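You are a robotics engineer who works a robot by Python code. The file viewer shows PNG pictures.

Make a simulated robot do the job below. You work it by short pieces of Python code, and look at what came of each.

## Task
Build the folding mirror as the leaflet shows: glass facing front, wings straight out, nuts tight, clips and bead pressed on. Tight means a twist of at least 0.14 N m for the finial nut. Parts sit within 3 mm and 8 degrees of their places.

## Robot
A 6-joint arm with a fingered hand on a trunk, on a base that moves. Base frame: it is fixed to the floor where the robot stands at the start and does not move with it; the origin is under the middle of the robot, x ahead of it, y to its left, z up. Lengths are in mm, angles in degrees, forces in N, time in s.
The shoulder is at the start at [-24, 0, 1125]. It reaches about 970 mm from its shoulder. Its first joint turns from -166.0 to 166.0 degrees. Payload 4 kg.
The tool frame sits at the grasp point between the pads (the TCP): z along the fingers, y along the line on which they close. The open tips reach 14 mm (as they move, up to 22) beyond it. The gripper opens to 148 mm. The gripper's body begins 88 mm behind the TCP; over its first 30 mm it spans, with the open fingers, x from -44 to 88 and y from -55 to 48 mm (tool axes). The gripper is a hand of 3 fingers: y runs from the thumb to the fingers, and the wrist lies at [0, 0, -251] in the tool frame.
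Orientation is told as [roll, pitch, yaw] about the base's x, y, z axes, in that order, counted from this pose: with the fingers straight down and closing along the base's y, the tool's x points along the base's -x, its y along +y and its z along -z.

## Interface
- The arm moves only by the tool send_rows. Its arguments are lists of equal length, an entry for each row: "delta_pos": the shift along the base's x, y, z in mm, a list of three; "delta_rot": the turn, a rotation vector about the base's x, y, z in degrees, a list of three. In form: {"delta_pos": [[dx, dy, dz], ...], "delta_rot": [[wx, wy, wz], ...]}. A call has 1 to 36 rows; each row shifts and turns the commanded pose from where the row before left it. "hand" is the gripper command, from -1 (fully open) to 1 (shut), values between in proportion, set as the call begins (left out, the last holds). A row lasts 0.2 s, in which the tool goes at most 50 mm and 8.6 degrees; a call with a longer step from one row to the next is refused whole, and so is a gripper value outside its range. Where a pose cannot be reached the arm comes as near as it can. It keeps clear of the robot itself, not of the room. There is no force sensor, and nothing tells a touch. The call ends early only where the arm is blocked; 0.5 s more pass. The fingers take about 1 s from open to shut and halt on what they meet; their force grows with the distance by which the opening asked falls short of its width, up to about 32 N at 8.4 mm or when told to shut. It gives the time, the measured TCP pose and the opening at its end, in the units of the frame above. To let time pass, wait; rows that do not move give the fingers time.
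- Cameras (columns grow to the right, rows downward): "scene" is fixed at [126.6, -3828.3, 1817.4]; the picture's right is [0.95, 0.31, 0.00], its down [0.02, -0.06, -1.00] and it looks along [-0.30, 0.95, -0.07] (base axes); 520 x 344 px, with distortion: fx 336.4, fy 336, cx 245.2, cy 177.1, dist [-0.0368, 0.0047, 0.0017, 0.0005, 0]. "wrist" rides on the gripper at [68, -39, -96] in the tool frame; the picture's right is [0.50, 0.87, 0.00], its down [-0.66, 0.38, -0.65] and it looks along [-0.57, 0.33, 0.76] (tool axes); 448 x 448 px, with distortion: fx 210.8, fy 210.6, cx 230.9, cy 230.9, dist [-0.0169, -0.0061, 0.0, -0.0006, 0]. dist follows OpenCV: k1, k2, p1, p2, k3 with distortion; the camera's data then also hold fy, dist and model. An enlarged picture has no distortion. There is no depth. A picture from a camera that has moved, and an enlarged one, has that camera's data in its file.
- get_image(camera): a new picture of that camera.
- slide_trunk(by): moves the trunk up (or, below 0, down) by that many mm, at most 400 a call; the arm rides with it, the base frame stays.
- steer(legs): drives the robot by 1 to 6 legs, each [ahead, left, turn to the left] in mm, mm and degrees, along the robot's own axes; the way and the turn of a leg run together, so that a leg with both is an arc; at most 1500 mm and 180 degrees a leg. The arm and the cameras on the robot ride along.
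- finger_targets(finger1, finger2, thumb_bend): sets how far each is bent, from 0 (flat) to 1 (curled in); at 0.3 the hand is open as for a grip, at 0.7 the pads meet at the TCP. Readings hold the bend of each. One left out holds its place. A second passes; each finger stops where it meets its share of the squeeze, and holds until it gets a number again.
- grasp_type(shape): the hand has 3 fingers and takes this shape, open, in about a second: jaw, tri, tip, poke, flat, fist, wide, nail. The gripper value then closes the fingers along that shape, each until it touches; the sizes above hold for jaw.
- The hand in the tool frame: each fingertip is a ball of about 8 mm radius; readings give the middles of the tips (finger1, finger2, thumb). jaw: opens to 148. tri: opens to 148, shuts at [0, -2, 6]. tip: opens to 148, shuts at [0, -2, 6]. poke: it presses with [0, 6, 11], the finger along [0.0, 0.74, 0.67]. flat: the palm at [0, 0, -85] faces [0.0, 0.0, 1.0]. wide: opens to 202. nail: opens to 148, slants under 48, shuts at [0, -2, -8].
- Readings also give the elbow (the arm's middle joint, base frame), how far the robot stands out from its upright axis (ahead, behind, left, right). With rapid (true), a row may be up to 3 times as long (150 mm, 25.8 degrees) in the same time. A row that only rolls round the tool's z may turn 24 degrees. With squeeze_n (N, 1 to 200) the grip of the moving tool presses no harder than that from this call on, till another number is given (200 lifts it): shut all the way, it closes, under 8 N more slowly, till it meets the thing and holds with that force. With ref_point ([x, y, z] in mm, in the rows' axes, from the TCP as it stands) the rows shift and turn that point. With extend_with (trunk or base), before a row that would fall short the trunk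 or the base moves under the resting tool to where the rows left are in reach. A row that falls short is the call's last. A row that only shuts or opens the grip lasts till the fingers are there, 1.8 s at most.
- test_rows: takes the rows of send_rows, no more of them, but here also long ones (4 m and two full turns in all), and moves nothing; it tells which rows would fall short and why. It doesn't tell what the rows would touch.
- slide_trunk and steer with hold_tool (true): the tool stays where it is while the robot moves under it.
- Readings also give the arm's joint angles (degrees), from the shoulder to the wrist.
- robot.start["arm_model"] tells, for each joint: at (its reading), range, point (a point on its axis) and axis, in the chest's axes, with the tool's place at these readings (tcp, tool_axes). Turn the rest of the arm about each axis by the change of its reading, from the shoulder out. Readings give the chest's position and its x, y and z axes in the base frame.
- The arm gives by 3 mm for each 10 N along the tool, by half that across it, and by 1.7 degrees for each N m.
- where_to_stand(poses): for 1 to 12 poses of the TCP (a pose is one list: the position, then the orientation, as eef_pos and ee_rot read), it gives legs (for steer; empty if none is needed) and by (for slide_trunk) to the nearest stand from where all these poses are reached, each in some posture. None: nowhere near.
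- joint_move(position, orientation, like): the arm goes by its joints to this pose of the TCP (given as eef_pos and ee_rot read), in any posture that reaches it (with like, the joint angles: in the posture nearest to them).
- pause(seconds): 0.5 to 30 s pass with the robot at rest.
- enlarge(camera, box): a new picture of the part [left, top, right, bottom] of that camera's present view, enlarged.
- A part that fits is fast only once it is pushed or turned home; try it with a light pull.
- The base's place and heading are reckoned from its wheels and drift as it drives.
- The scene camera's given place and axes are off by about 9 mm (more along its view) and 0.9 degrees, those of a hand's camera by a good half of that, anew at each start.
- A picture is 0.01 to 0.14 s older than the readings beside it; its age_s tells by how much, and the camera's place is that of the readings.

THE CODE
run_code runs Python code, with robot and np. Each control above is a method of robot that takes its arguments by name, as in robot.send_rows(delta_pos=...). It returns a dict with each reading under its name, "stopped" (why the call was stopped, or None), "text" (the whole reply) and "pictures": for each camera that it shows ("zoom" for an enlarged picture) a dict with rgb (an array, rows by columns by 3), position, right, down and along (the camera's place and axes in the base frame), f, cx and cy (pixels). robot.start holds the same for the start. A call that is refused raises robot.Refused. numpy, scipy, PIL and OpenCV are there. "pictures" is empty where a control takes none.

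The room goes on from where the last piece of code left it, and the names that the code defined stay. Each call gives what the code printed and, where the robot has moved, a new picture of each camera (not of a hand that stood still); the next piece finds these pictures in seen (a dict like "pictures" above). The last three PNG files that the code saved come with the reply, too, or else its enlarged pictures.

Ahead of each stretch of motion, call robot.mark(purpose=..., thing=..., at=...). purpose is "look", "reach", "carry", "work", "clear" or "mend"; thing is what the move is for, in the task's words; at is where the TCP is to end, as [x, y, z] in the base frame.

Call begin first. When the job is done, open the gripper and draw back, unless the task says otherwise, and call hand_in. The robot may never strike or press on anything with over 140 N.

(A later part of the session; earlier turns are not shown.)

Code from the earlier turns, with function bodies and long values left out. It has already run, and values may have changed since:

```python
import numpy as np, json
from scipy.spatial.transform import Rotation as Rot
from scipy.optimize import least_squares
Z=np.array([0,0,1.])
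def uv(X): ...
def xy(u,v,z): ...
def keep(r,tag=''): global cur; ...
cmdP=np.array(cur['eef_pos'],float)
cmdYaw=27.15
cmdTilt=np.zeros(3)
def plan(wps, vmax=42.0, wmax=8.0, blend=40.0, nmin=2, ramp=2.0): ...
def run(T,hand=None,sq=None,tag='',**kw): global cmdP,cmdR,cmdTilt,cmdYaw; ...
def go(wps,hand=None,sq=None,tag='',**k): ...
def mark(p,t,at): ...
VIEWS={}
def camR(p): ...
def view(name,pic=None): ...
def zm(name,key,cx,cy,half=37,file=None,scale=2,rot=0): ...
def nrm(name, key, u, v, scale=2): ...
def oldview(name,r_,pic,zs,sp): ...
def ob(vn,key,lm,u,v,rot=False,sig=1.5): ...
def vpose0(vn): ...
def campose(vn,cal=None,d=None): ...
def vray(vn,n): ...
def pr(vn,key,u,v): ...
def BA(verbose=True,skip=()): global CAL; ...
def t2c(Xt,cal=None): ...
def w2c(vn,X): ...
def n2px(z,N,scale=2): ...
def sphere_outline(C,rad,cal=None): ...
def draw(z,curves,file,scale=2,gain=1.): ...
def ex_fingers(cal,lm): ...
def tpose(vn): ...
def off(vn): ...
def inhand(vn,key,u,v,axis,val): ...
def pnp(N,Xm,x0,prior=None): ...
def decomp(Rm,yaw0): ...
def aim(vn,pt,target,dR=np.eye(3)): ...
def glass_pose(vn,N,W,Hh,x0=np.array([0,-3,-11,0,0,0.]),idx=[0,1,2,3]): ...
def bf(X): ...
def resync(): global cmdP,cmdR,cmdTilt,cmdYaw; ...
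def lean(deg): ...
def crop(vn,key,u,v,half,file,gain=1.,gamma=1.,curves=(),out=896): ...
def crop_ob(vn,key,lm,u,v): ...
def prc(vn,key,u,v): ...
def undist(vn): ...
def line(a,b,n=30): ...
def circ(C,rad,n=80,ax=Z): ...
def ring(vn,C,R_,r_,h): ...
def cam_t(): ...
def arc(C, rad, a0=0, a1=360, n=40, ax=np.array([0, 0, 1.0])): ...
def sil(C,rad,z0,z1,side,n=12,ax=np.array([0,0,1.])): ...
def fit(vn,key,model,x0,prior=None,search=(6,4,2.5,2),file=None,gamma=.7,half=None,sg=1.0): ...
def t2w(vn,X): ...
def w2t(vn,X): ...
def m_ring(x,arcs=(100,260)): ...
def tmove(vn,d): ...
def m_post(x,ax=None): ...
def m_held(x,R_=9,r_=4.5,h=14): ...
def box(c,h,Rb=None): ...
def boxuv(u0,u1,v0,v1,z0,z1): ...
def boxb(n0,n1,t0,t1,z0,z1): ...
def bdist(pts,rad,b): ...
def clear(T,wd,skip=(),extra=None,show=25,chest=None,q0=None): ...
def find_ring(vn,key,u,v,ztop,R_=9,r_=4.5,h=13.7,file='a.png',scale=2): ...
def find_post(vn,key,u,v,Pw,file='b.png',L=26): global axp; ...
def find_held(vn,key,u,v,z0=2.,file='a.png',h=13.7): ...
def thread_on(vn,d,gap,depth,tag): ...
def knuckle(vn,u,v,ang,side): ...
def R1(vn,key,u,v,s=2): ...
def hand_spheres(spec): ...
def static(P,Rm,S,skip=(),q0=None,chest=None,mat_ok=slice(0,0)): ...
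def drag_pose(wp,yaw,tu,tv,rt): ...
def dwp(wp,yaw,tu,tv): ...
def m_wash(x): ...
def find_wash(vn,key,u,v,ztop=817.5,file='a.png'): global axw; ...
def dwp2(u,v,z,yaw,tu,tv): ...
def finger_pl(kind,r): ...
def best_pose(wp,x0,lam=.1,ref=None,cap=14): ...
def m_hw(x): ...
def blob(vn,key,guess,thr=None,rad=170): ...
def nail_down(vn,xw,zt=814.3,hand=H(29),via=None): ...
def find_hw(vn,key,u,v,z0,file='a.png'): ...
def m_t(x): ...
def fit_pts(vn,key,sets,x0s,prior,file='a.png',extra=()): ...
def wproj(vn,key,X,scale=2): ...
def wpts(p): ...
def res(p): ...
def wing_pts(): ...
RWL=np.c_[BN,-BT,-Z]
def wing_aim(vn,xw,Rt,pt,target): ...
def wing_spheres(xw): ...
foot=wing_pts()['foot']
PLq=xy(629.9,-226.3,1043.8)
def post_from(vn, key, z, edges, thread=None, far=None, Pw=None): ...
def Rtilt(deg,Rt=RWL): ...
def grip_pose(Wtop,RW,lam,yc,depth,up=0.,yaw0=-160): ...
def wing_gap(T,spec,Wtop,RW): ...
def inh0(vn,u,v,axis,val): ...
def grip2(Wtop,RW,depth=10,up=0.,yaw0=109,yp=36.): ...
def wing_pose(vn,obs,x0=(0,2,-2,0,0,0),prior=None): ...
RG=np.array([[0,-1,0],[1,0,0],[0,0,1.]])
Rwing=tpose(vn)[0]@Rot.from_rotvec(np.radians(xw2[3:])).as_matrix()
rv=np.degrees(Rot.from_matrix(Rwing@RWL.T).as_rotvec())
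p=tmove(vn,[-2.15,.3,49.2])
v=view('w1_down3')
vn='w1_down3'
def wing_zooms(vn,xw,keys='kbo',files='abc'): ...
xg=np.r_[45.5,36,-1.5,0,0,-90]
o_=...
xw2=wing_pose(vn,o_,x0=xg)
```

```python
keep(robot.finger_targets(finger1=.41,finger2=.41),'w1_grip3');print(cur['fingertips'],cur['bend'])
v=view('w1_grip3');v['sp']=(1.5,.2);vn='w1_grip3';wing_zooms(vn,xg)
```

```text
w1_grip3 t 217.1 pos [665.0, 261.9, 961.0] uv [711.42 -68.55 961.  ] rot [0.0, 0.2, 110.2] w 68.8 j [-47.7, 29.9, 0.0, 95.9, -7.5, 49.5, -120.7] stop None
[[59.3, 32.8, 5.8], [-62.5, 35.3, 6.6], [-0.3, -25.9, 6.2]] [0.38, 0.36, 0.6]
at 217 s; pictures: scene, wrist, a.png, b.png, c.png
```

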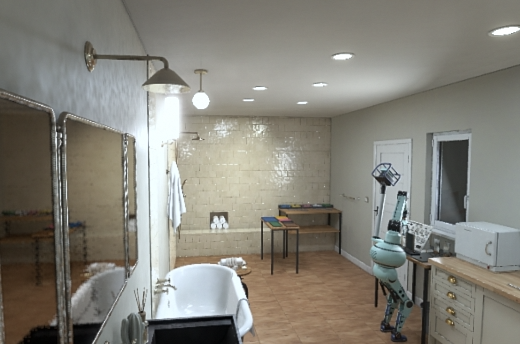

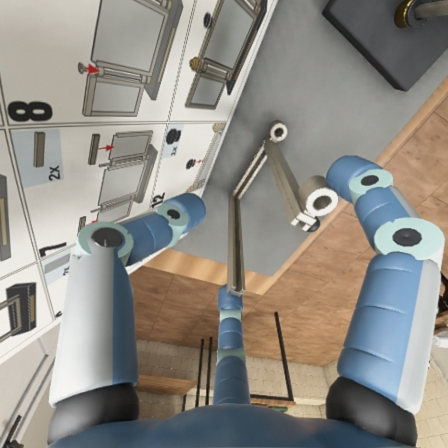

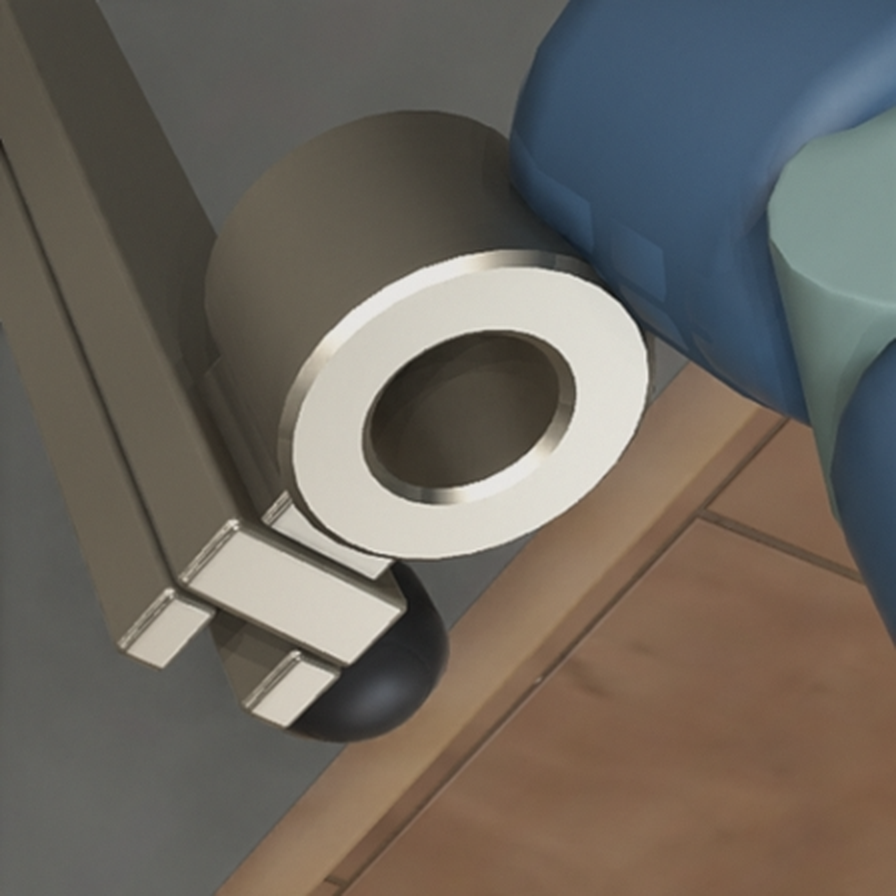

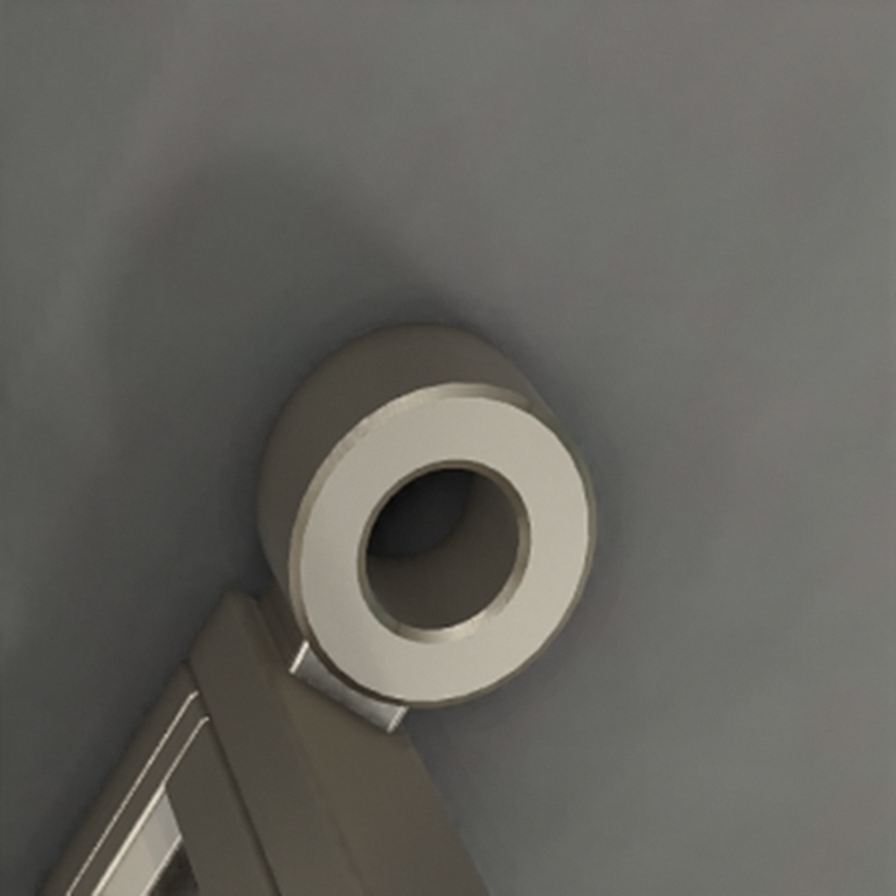

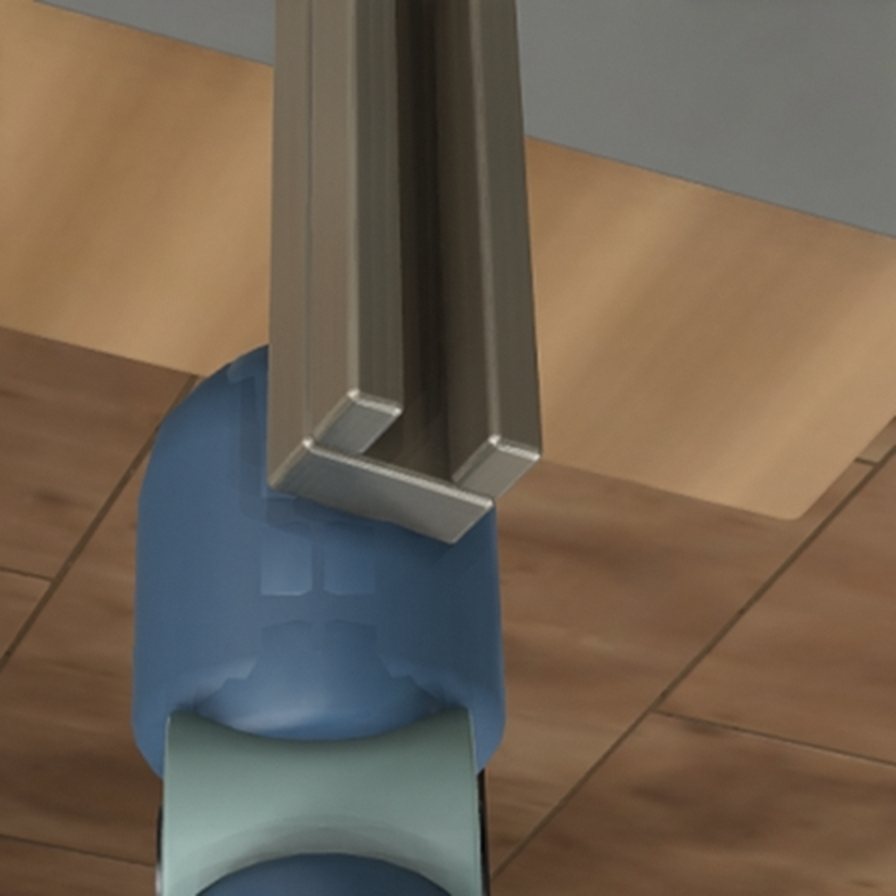

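```python
o_={'k':dict(top=(470,417),webP=(238,518),webM=(408,605),w1P=(178,581),lipP=(117,646),lipM=(286,731)),'b':dict(bot=(445,552)),
    'o':dict(olP=(356,389),olM=(543,454),obP=(268,486),obM=(455,545))}
xw2=wing_pose(vn,o_,x0=xg)
mark('carry','wing frame',cmdP+12*Z)
go([(cmdP+12*Z,None)],vmax=6,tag='w1_lift3');print(cur['fingertips'],cur['bend'])
v=view('w1_lift3');v['sp']=(1.5,.2);vn='w1_lift3';wing_zooms(vn,xg)
```

```text
wing in tool [44.35 32.36 -2.17] rot vs grip [-0.5  -0.23 -1.1 ] sd [0.1  0.14 0.13 0.04 0.07 0.07] cost 6.1 foot [ 43.75  33.69 148.52] outer [-55.73  34.29  -2.58]
w1_lift3 t 218.4 pos [663.8, 262.0, 974.1] uv [710.4  -67.92 974.1 ] rot [0.0, 0.2, 110.2] w 69.7 j [-47.8, 28.9, 0.0, 95.4, -7.4, 51.0, -120.8] stop None
   err(meas-cmd) uv [ 1.01 -1.49 -0.33] rot [-0.19 -0.07 -0.23] chest [488.5, -261.0, 1129.4]
[[59.6, 32.4, 6.1], [-60.5, 33.9, 6.3], [-0.3, -25.9, 6.2]] [0.37, 0.37, 0.6]
at 218 s; pictures: scene, wrist, a.png, b.png, c.png
```

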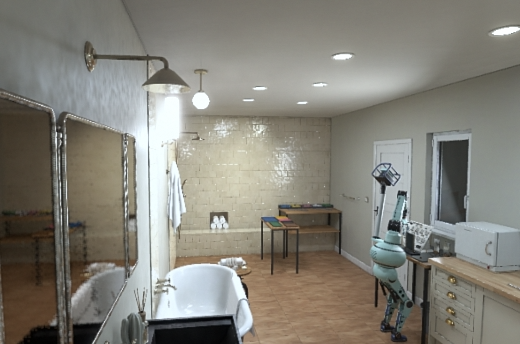

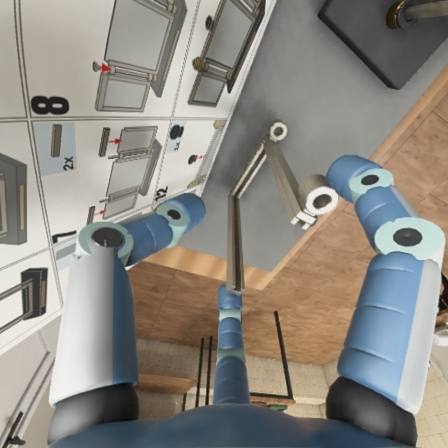

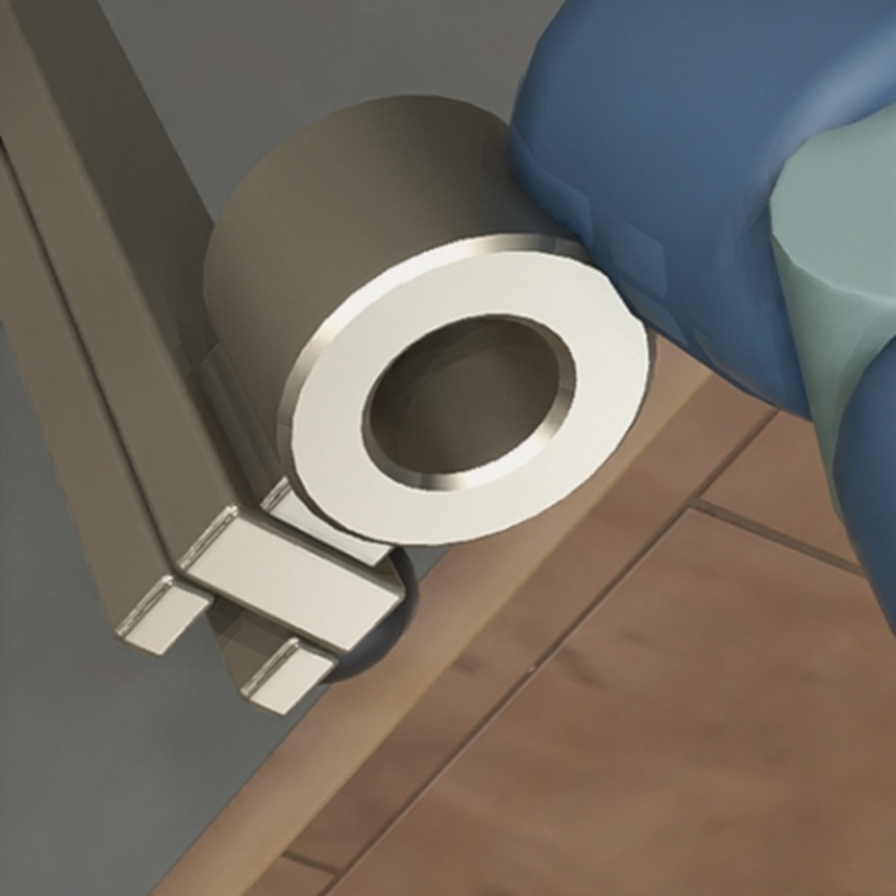

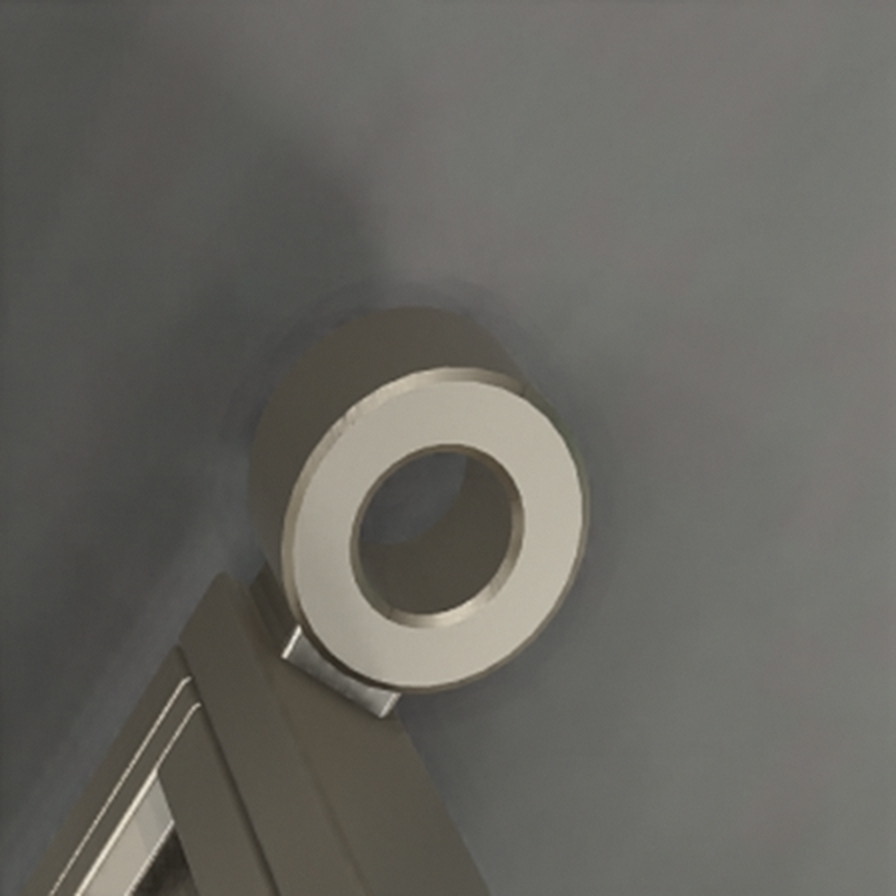

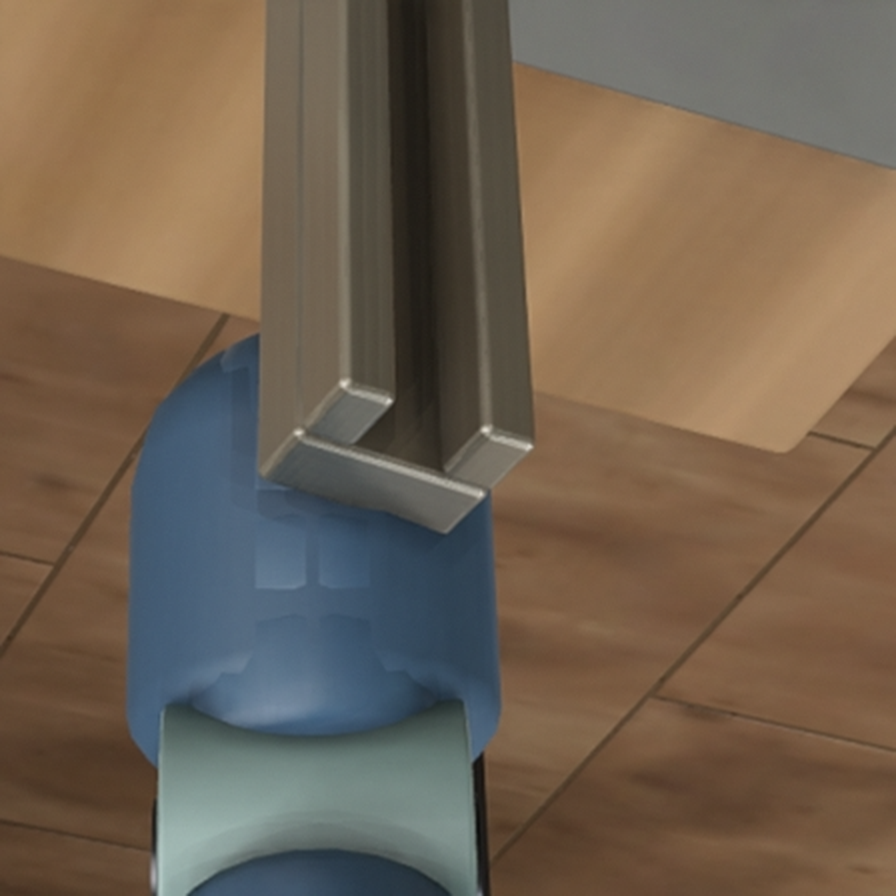

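```python
o_={'k':dict(top=(470,402),webP=(237,504),webM=(406,593),w1P=(176,567),lipP=(113,634),lipM=(282,719)),'b':dict(bot=(437,536)),
    'o':dict(olP=(346,378),olM=(535,445),obP=(259,476),obM=(447,535))}
xw=wing_pose(vn,o_,x0=xw2)
w=wing_aim(vn,xw,RWL,foot,PLq+30*Z);print(uv(w[0]),w[1:])
m1=(np.r_[cmdP[:2]+.12*(w[0]-cmdP)[:2],w[0][2]+8],w[1],w[2])
wps=[m1,w];T=plan(wps,vmax=28,blend=50,ramp=4);sp=[('jaw',69),('jaw',69),('jaw',25)];clear(T,sp,skip=['wing1'],extra=wing_spheres(xw),show=40)
mark('carry','wing frame',w[0])
run(T,tag='w1_post3');print(cur['fingertips'],cur['bend'])
v=view('w1_post3');v['sp']=(1.5,.2);vn='w1_post3';wing_zooms(vn,xg)
```

```text
wing in tool [44.94 31.75 -2.12] rot vs grip [-0.36 -0.28 -0.93] sd [0.09 0.13 0.13 0.04 0.06 0.07] cost 5.7 foot [ 44.2   32.7  148.57] outer [-55.14  33.38  -2.62]
[ 667.49 -185.19 1222.42] (np.float64(108.47155739177325), array([ 0.1 , -0.32,  0.  ]))
clearance {'postL': (27.4, 17.0, 'held'), 'leaflet': (38.7, 0.0, 'held')} rows 17 | q min [ -50.   -1.    0.   77.   -7.   51. -126.] max [ -45.   29.    0.   96.   -6.   84. -121.]
w1_post3 t 222.1 pos [682.1, 137.0, 1220.1] uv [ 669.95 -187.6  1220.1 ] rot [-0.1, 0.0, 108.2] w 69.7 j [-44.1, -0.6, 0.0, 94.9, -5.5, 80.0, -126.3] stop None
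   err(meas-cmd) uv [ 2.46 -2.41 -2.32] rot [-0.07  0.22 -0.27] chest [488.5, -260.9, 1129.4]
[[59.6, 32.4, 6.1], [-60.5, 33.9, 6.3], [-0.3, -25.9, 6.2]] [0.37, 0.37, 0.6]
at 222 s; pictures: scene, wrist, a.png, b.png, c.png
```

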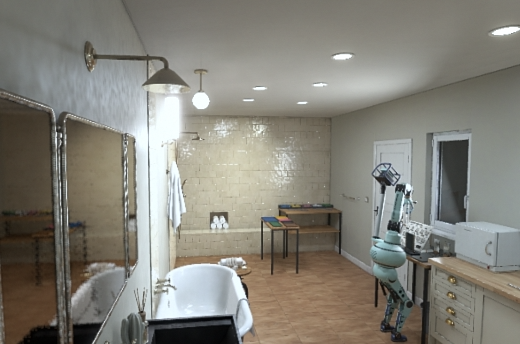

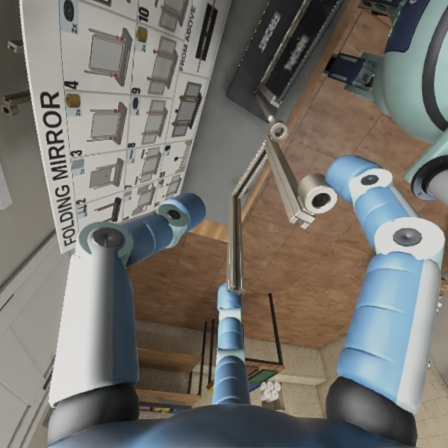

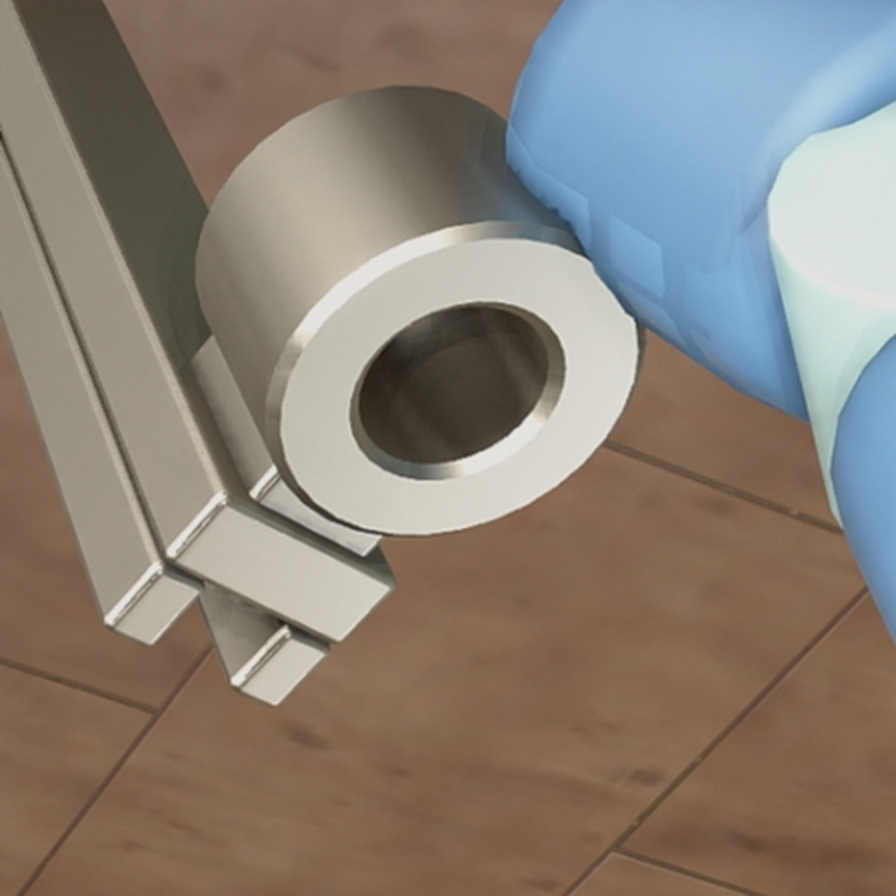

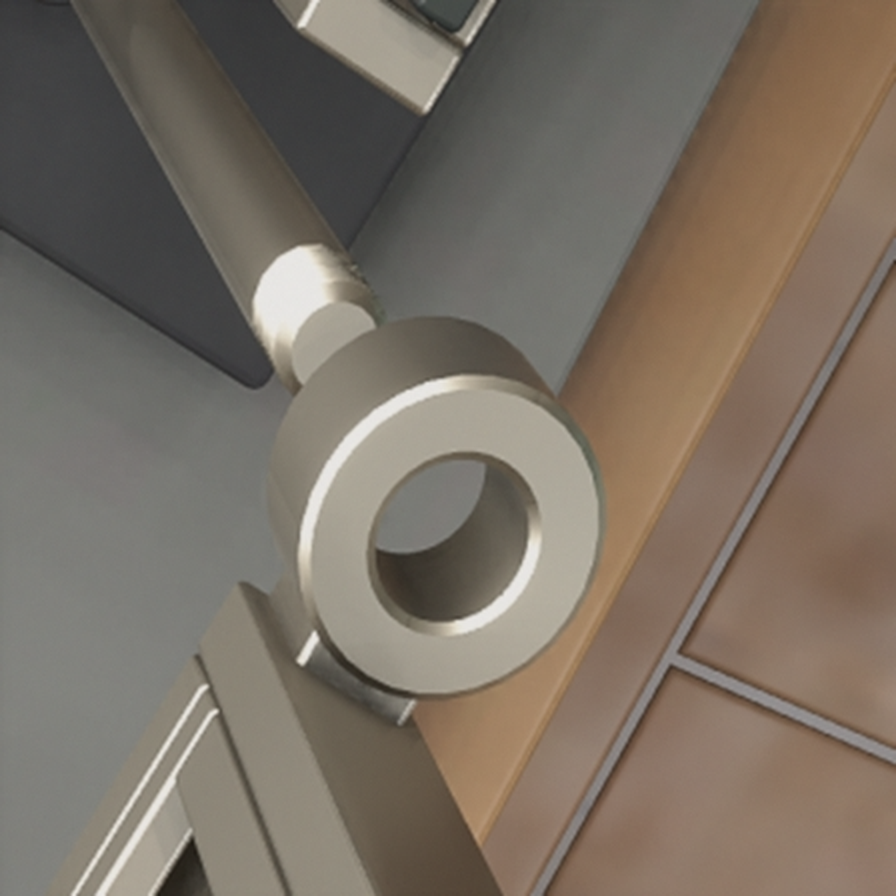

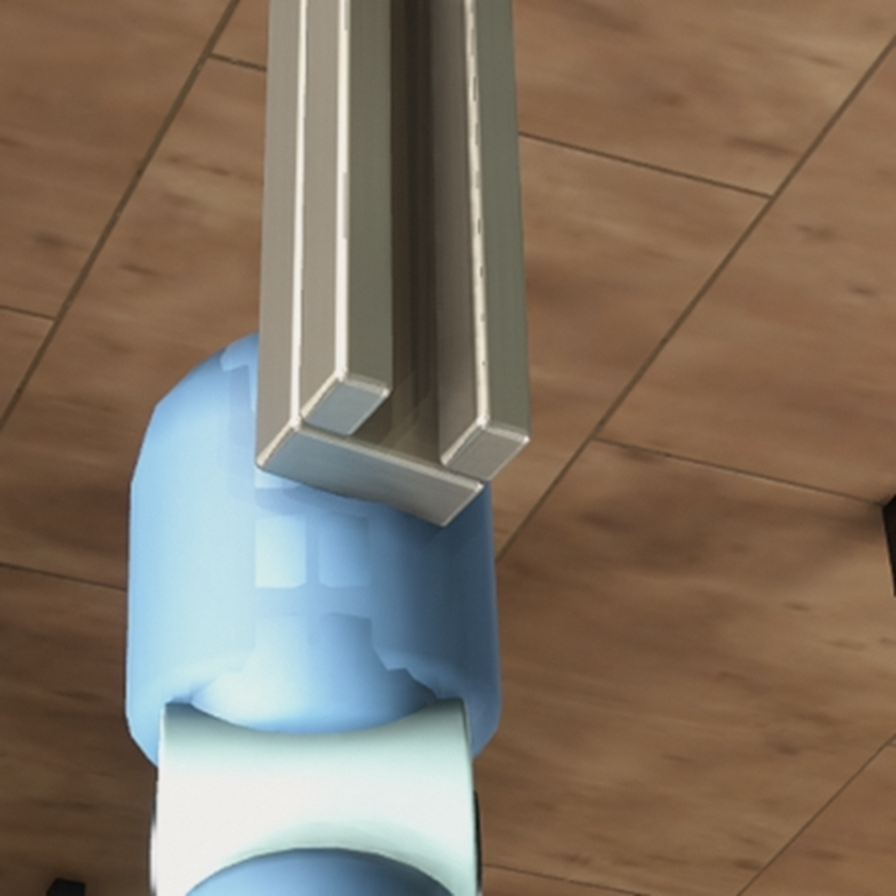

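```python
o_={'k':dict(top=(459,390),webP=(227,491),webM=(396,582),w1P=(166,555),lipP=(103,622),lipM=(273,708)),'b':dict(bot=(456,544)),
    'o':dict(olP=(344,372),olM=(531,437),obP=(256,466),obM=(445,528))}
xw=wing_pose(vn,o_,x0=xw)
def post_auto(vn,key,Pw,L0=14,L1=120,flat=(-70,70),thread=(-60,60),far=None,file='a.png',search=(5,3,2,1.5),extra=(),c=None,half=260):
    axp=tpose(vn)[0].T@(-Z);P0=w2t(vn,Pw)
    def C_(x):
        c=P0+np.r_[x[:2],0];return c-axp*((c-P0)@axp)
    def m(x):
        C=C_(x);cs=[sil(C,x[2],L0,L1,1,25,axp),sil(C,x[2],L0,L1,-1,25,axp)]
        if flat: cs.append(arc(C,2.8,*flat,25,axp))
        if thread: cs.append(arc(C+11.8*axp,3.9,*thread,25,axp))
        if far: cs.append(arc(C+1.1*axp,3.9,*far,12,axp))
        return cs
    x,rms=fit(vn,key,m,[0,0,3.95],prior=lambda x:[x[0]/3,x[1]/3,(x[2]-3.95)*10],search=search)
    C=C_(x);px=n2px(VIEWS[vn]['zs'][key],t2c(C),2)[0] if c is None else c
    crop(vn,key,px[0],px[1],half,file,gamma=.75,curves=[(t2c(q),'lime') for q in m(x)]+list(extra))
    print('post',C,'uv',uv(t2w(vn,C)),'r',round(x[2],2),'rms',round(rms,2));return C
def knuckle_curves(xw,z0=150.7):
    Rr=Rot.from_rotvec(np.radians(xw[3:]));axw=Rr.apply([0,0,1.]);ft=xw[:3]+z0*axw
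    return [(t2c(c),'red') for c in [arc(ft-.4*axw,9,-90,90,40,axw),arc(ft-.4*axw,4.5,0,360,40,axw),arc(ft-16*axw,8.5,0,360,40,axw),arc(ft-16*axw,5,0,360,40,axw)]]
def report(vn,xw,pp,z0=150.7):
    Rr=Rot.from_rotvec(np.radians(xw[3:]));ft=xw[:3]+Rr.apply([0,0,z0]);d=t2w(vn,pp)-t2w(vn,ft)
    rv=np.degrees(Rot.from_matrix(tpose(vn)[0]@Rr.as_matrix()@RWT.T).as_rotvec())
    print('post - mouth uv',uv(d),'| post - top',uv(t2w(vn,pp)-t2w(vn,xw[:3])),'rot err',uv(rv));return d
RWT=RWL
pp=inhand(vn,'b',337,346,2,w2t(vn,PLq)[2]);print(pp,uv(t2w(vn,pp)))
pp=post_auto(vn,'b',t2w(vn,pp),L1=110,extra=knuckle_curves(xw));d=report(vn,xw,pp)
```

```text
wing in tool [45.12 30.99 -1.78] rot vs grip [-1.26 -0.3  -1.23] sd [0.1  0.13 0.11 0.04 0.07 0.07] cost 7.6 foot [ 44.37  34.3  148.88] outer [-54.96  33.12  -2.32]
[ 44.83  33.66 177.4 ] [ 630.08 -226.64 1043.8 ]
post [ 44.7   33.53 177.4 ] uv [ 630.23 -226.53 1043.8 ] r 3.99 rms 0.3
post - mouth uv [  0.79  -0.46 -28.52] | post - top [  -2.      0.73 -179.19] rot err [0.45 1.06 0.19]
at 222 s; pictures: a.png
```

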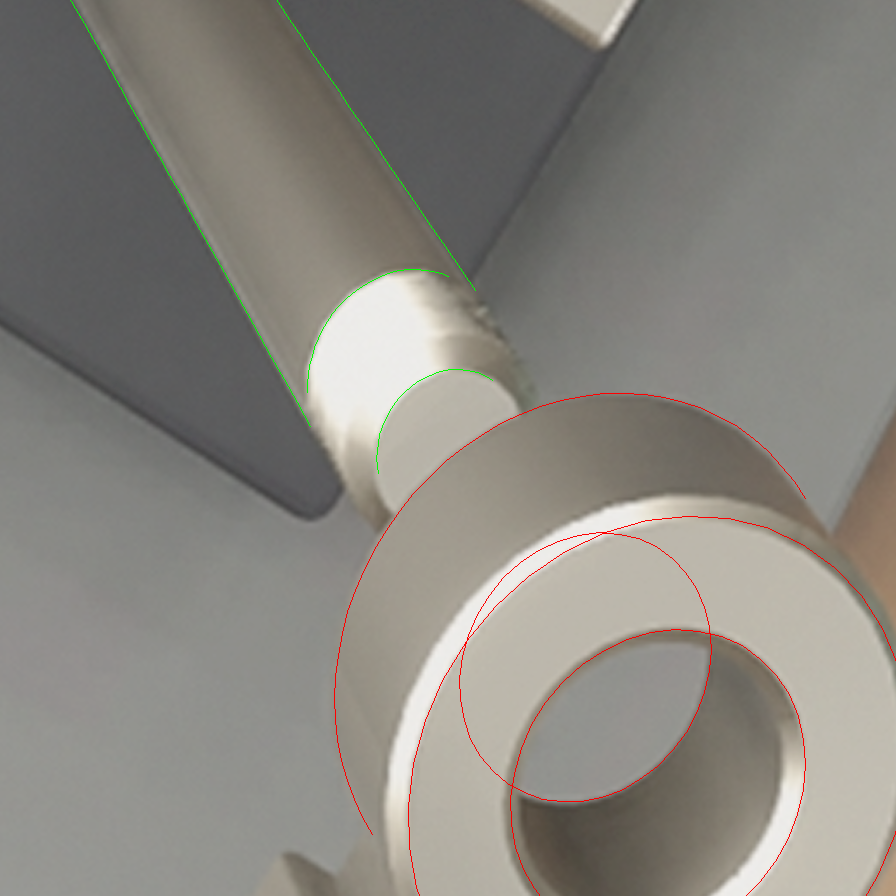

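```python
Pp_=t2w(vn,pp)
w0=wing_aim(vn,xw,RWL,foot,Pp_+14*Z);w=wing_aim(vn,xw,RWL,foot,Pp_+6*Z)
go([w0,w],vmax=8,wmax=1.5,blend=3,tag='w1_near3')
v=view('w1_near3');v['sp']=(1.5,.2);vn='w1_near3';wing_zooms(vn,xg)
def circ_c(vn,key,C,ax,r,search=(4,2.5,1.5),a=(0,360)):
    # pixel of a circle's middle after an edge fit at fixed tool z
    x,rms=fit(vn,key,lambda x:[arc(C+np.r_[x[:2],0],x[2],*a,60,ax)],[0,0,r],prior=lambda x:[(x[2]-r)*3],search=search)
    return tuple(n2px(VIEWS[vn]['zs'][key],t2c(C+np.r_[x[:2],0]),2)[0]),round(rms,2),round(x[2],2)
def wing_track(vn,xw,keys='kbo'):
    # edge-based update of the wing's pose from the last one
    Rr=Rot.from_rotvec(np.radians(xw[3:]));M=wing_pts();ax=Rr.apply([0,0,1.]);o={}
    c,r1,ra=circ_c(vn,'k',xw[:3],ax,5.0,search=(8,5,3,2));o['k']=dict(top=c)
    if 'b' in keys:
        c,r2,rb=circ_c(vn,'b',xw[:3]+Rr.apply(M['bot']),ax,8.9,search=(10,6,3,2));o['b']=dict(bot=c);print('circles',r1,ra,r2,rb,o)
    xo=xw[:3]+Rr.apply([0,-100.1,0])
    def pri(x):
        q=x[:3]+Rot.from_rotvec(np.radians(x[3:])).apply([0,-100.1,0]);return np.r_[(q-xo)[1:]/.5,(x[2]-xw[2])/.3]
    return wing_pose(vn,o,x0=xw,prior=pri)
xw=wing_track(vn,xw)
pp=post_auto(vn,'b',Pp_,L0=20,L1=110,flat=None,thread=(-35,35),extra=knuckle_curves(xw));d=report(vn,xw,pp)
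```

```text
w1_near3 t 223.4 pos [678.1, 137.5, 1199.0] uv [ 666.62 -185.34 1199.  ] rot [-1.3, 0.5, 108.3] w 69.7 j [-44.9, -0.4, 0.0, 98.5, -6.9, 76.3, -124.7] stop None
   err(meas-cmd) uv [ 0.96 -0.74 -1.31] rot [-0.24  0.08  0.03] chest [488.5, -261.0, 1129.4]
circles 0.15 5.08 0.69 8.79 {'k': {'top': (np.float64(456.4474093104899), np.float64(393.240919965441))}, 'b': {'bot': (np.float64(437.5224507708998), np.float64(531.8906753811275))}}
wing in tool [44.84 31.08 -1.84] rot vs grip [-0.63 -0.17 -1.17] sd [0.09 0.21 0.26 0.04 0.07 0.31] cost 0.1 foot [ 44.4   32.75 148.85] outer [-55.24  33.13  -2.16]
post [ 44.47  33.4  155.5 ] uv [ 630.45 -226.3  1043.8 ] r 3.95 rms 0.3
post - mouth uv [-0.52 -0.06 -6.67] | post - top [   1.14   -1.28 -157.35] rot err [-0.47 -0.63  0.16]
at 223 s; pictures: scene, wrist, b.png, c.png, a.png
```

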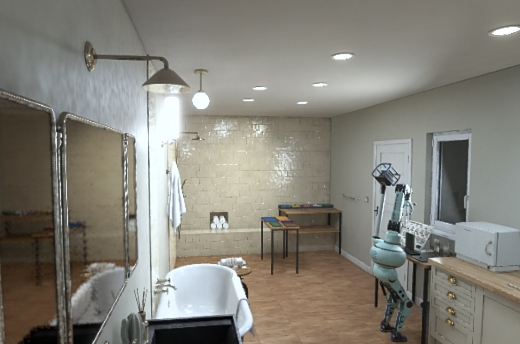

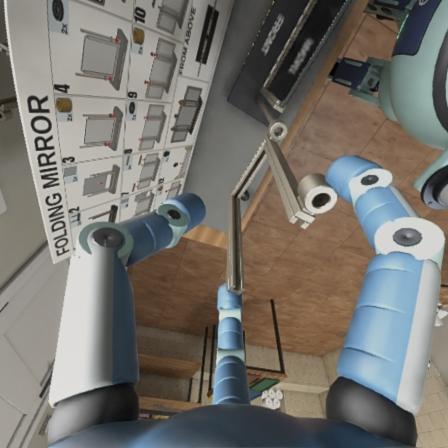

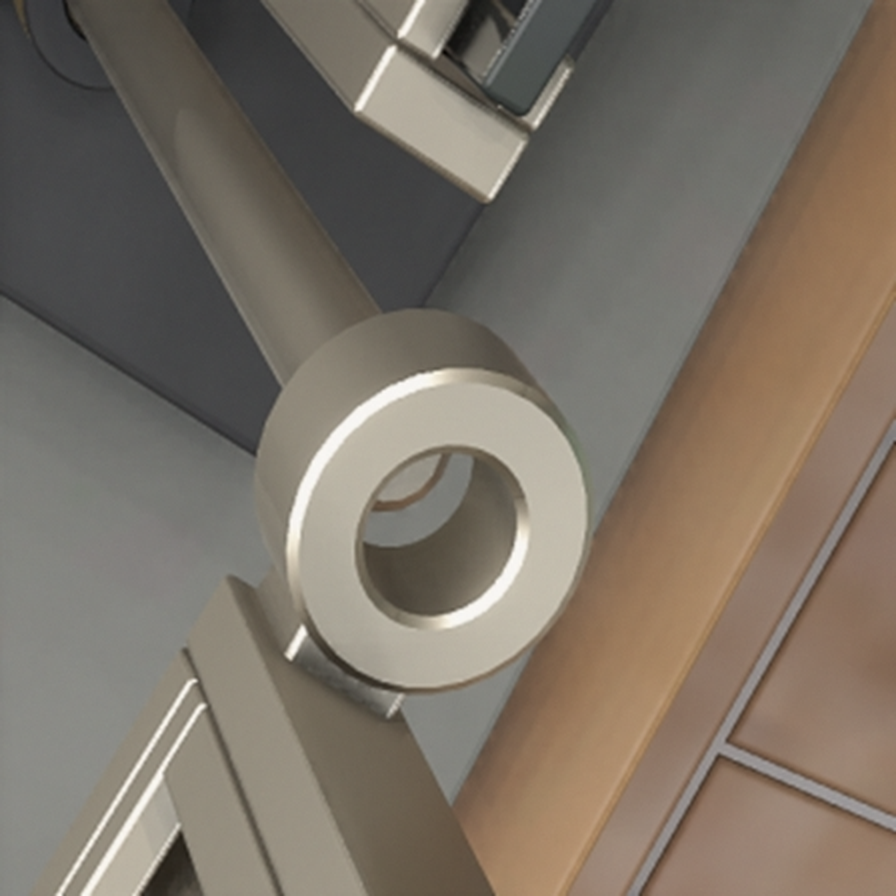

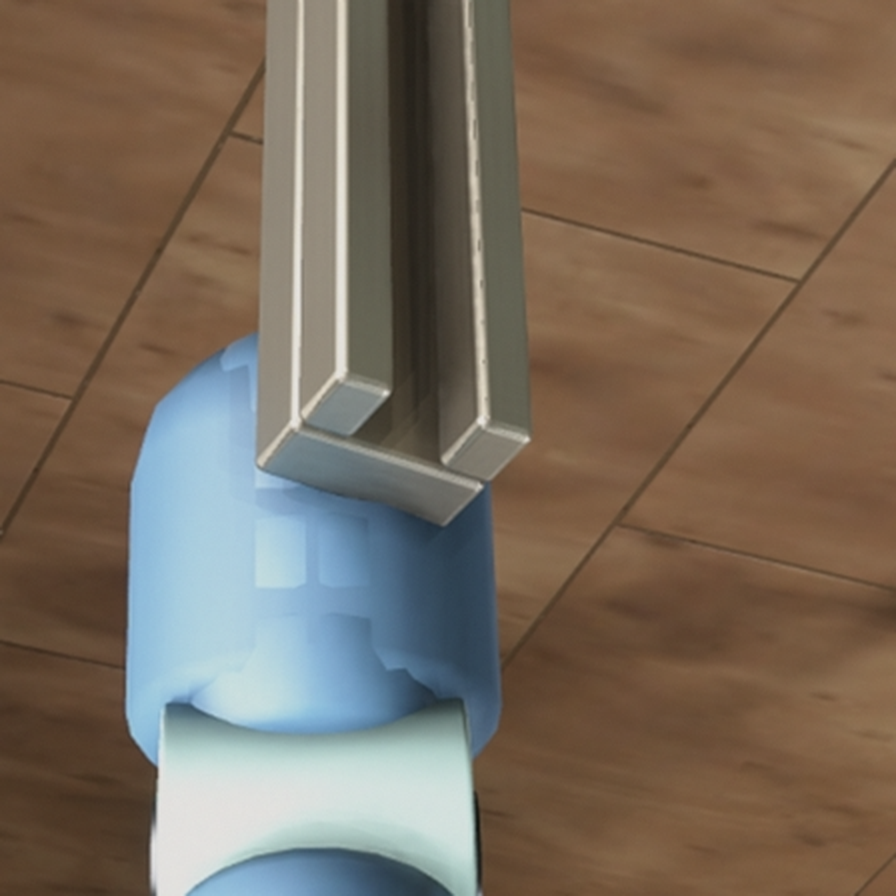

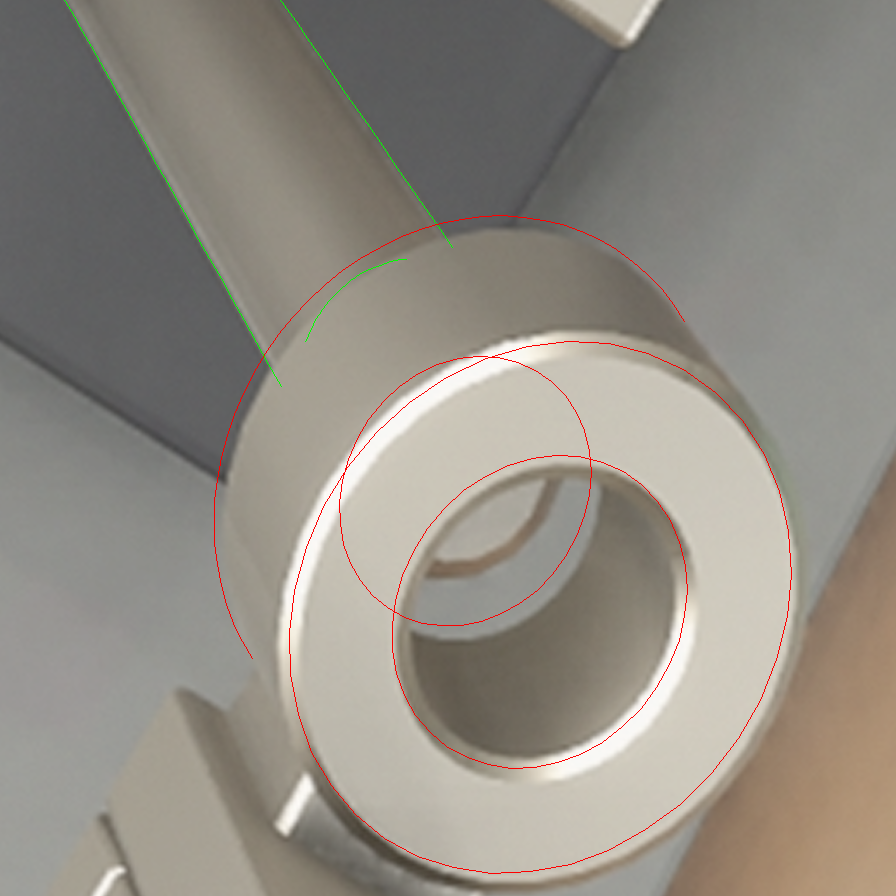

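```python
def wing_track(vn,xw,bot=None,keys='kb'):
    Rr=Rot.from_rotvec(np.radians(xw[3:]));M=wing_pts();ax=Rr.apply([0,0,1.]);o={}
    c,r1,ra=circ_c(vn,'k',xw[:3],ax,5.0,search=(8,5,3,2));o['k']=dict(top=c)
    Cb=xw[:3]+Rr.apply(M['bot'])
    if bot is not None: Cb=inhand(vn,'b',bot[0],bot[1],2,Cb[2])
    c,r2,rb=circ_c(vn,'b',Cb,ax,5.05,search=(3,2,1.5));o['b']=dict(bot=c);print('circles',r1,ra,r2,rb,np.round(o['k']['top'],1),np.round(c,1))
    xo=xw[:3]+Rr.apply([0,-100.1,0])
    def pri(x):
        q=x[:3]+Rot.from_rotvec(np.radians(x[3:])).apply([0,-100.1,0]);return np.r_[(q-xo)[1:]/.5,(x[2]-xw[2])/.3]
    return wing_pose(vn,o,x0=xw,prior=pri)
xw=wing_track(vn,xw,bot=(442.5,538.5))
pp=post_auto(vn,'b',Pp_,L0=20,L1=110,flat=(150,210),thread=None,far=(155,205),extra=knuckle_curves(xw),half=200,c=(400,460));d=report(vn,xw,pp)
```

```text
circles 0.12 5.1 0.1 5.1 [456.4 393.3] [441.6 538.6]
wing in tool [44.83 31.11 -1.81] rot vs grip [-0.81 -0.25 -1.16] sd [0.09 0.2  0.25 0.04 0.06 0.31] cost 0.0 foot [ 44.2   33.25 148.88] outer [-55.25  33.12  -2.25]
post [ 44.71  32.76 155.52] uv [ 631.05 -226.64 1043.8 ] r 3.92 rms 0.38
post - mouth uv [ 0.55 -0.66 -6.62] | post - top [   1.76   -1.64 -157.32] rot err [-0.37 -0.46  0.14]
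at 223 s; pictures: a.png
```

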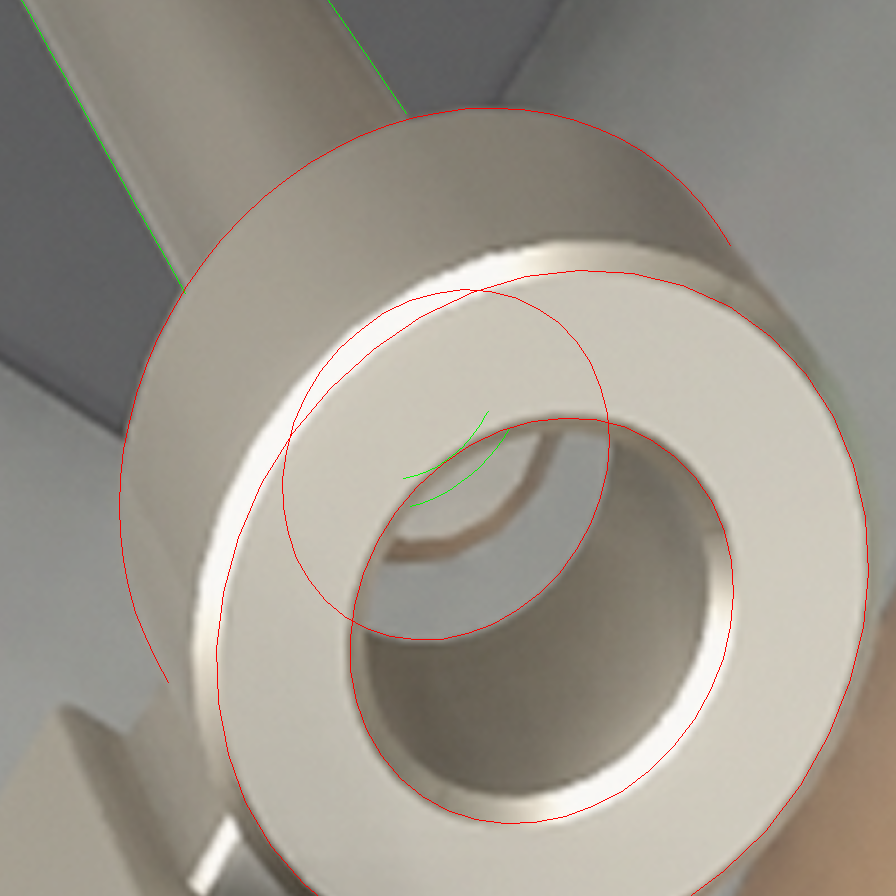

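```python
def c2z(vn,key,pts):
    # crop pixels -> pixels of the saved zoom
    q=VIEWS[vn]['zs'][key+'_c'];return [tuple(n2px(VIEWS[vn]['zs'][key],[(p[0]-q['cx'])/q['f'],(p[1]-q['cy'])/q['f']],2)[0]) for p in pts]
def post_pts(vn,key,Pw,edges=(),thread=(),far=(),flat=()):
    zz=VIEWS[vn]['zs'][key];axp=tpose(vn)[0].T@(-Z);P0=w2t(vn,Pw)
    def dist(c,p):
        px=n2px(zz,t2c(c),2);d=np.linalg.norm(px-p,axis=1);k=min(d.argmin(),len(px)-2);t=px[k+1]-px[k];t/=np.linalg.norm(t);return (np.array(p)-px[k])@[-t[1],t[0]]
    def C_(x): 
        c=P0+np.r_[x,0];return c-axp*((c-P0)@axp)
    def f(x):
        C=C_(x);r=[min([dist(sil(C,3.98,1,180,s,200,axp),p) for s in (1,-1)],key=abs)/2 for p in edges]
        r+=[dist(arc(C+11.8*axp,3.9,-90,90,90,axp),p)/2 for p in thread]+[dist(arc(C+1.1*axp,3.9,80,280,120,axp),p)/2 for p in far]+[dist(arc(C,2.8,0,360,200,axp),p)/2 for p in flat]
        return np.r_[r,x/3]
    s=least_squares(f,[0,0.]);C=C_(s.x);print('post resid',s.fun.round(1),'uv',uv(t2w(vn,C)));return C
far=c2z(vn,'b',[(400,564),(450,558),(490,540),(525,508),(550,468)]);flat=c2z(vn,'b',[(400,540),(445,536),(480,519),(512,488),(535,452)]);edges=c2z(vn,'b',[(22,0),(100,140),(180,285),(328,0),(404,110)])
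pp=post_pts(vn,'b',Pp_,edges=edges,far=far,flat=flat);d=report(vn,xw,pp)
print('cmd z change vs measured',VIEWS['w1_post3']['cmdP'][2]-VIEWS[vn]['cmdP'][2],tpose('w1_post3')[1][2]-tpose(vn)[1][2])
axp=tpose(vn)[0].T@(-Z)
cs=[(t2c(c),'lime') for c in [arc(pp+1.1*axp,3.9,0,360,40,axp),arc(pp,2.8,0,360,40,axp),arc(pp+11.8*axp,3.9,-90,90,20,axp),sil(pp,4,1,190,1,10,axp),sil(pp,4,1,190,-1,10,axp),arc(pp+190.3*axp,9,0,360,40,axp),arc(pp+190.3*axp,4.5,0,360,40,axp)]]
crop(vn,'b',330,330,330,'a.png',curves=cs+knuckle_curves(xw),gamma=.7);
```

```text
post resid [-0.1 -0.1 -0.3  0.4  0.4  0.6  0.8  0.5  0.6  0.6 -1.5 -0.5 -0.2 -0.2 -1.2 -0.2  0.3] uv [ 629.39 -225.67 1043.8 ]
post - mouth uv [-1.11  0.3  -6.62] | post - top [   0.1    -0.67 -157.32] rot err [-0.37 -0.46  0.14]
cmd z change vs measured 22.10424360565412 21.670218084687804
at 223 s; pictures: a.png
```

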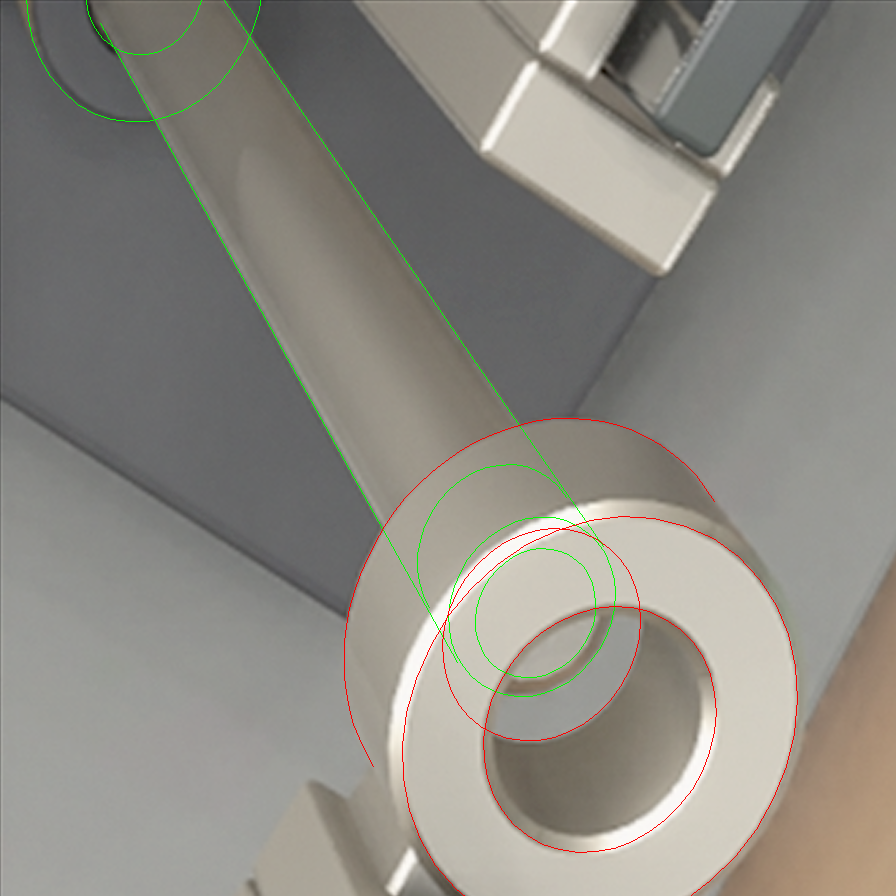

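```python
def steps(ds,tag,**k):
    pts=[cmdP]+[cmdP+np.array(d) for d in ds]
    return run(np.array([np.r_[q,cmdYaw,cmdTilt] for q in pts]),tag=tag,**k)
d=xy(-.9,.3,0)
steps([d*.5-.8*Z,d-2*Z,d-3.3*Z,d-4.2*Z],'w1_near4')
v=view('w1_near4');v['sp']=(1.5,.2);vn='w1_near4';wing_zooms(vn,xg,keys='kb',files='cb')
crop(vn,'b',400,460,200,'a.png',gamma=.75);
```

```text
w1_near4 t 224.5 pos [678.4, 136.4, 1195.9] uv [ 666.38 -186.45 1195.9 ] rot [-1.3, 0.5, 108.3] w 69.7 j [-44.9, -0.4, 0.0, 99.2, -6.9, 75.5, -124.7] stop None
   err(meas-cmd) uv [ 1.63 -2.16 -0.21] rot [-0.24  0.08  0.03] chest [488.6, -261.0, 1129.4]
at 225 s; pictures: scene, wrist, c.png, b.png, a.png
```

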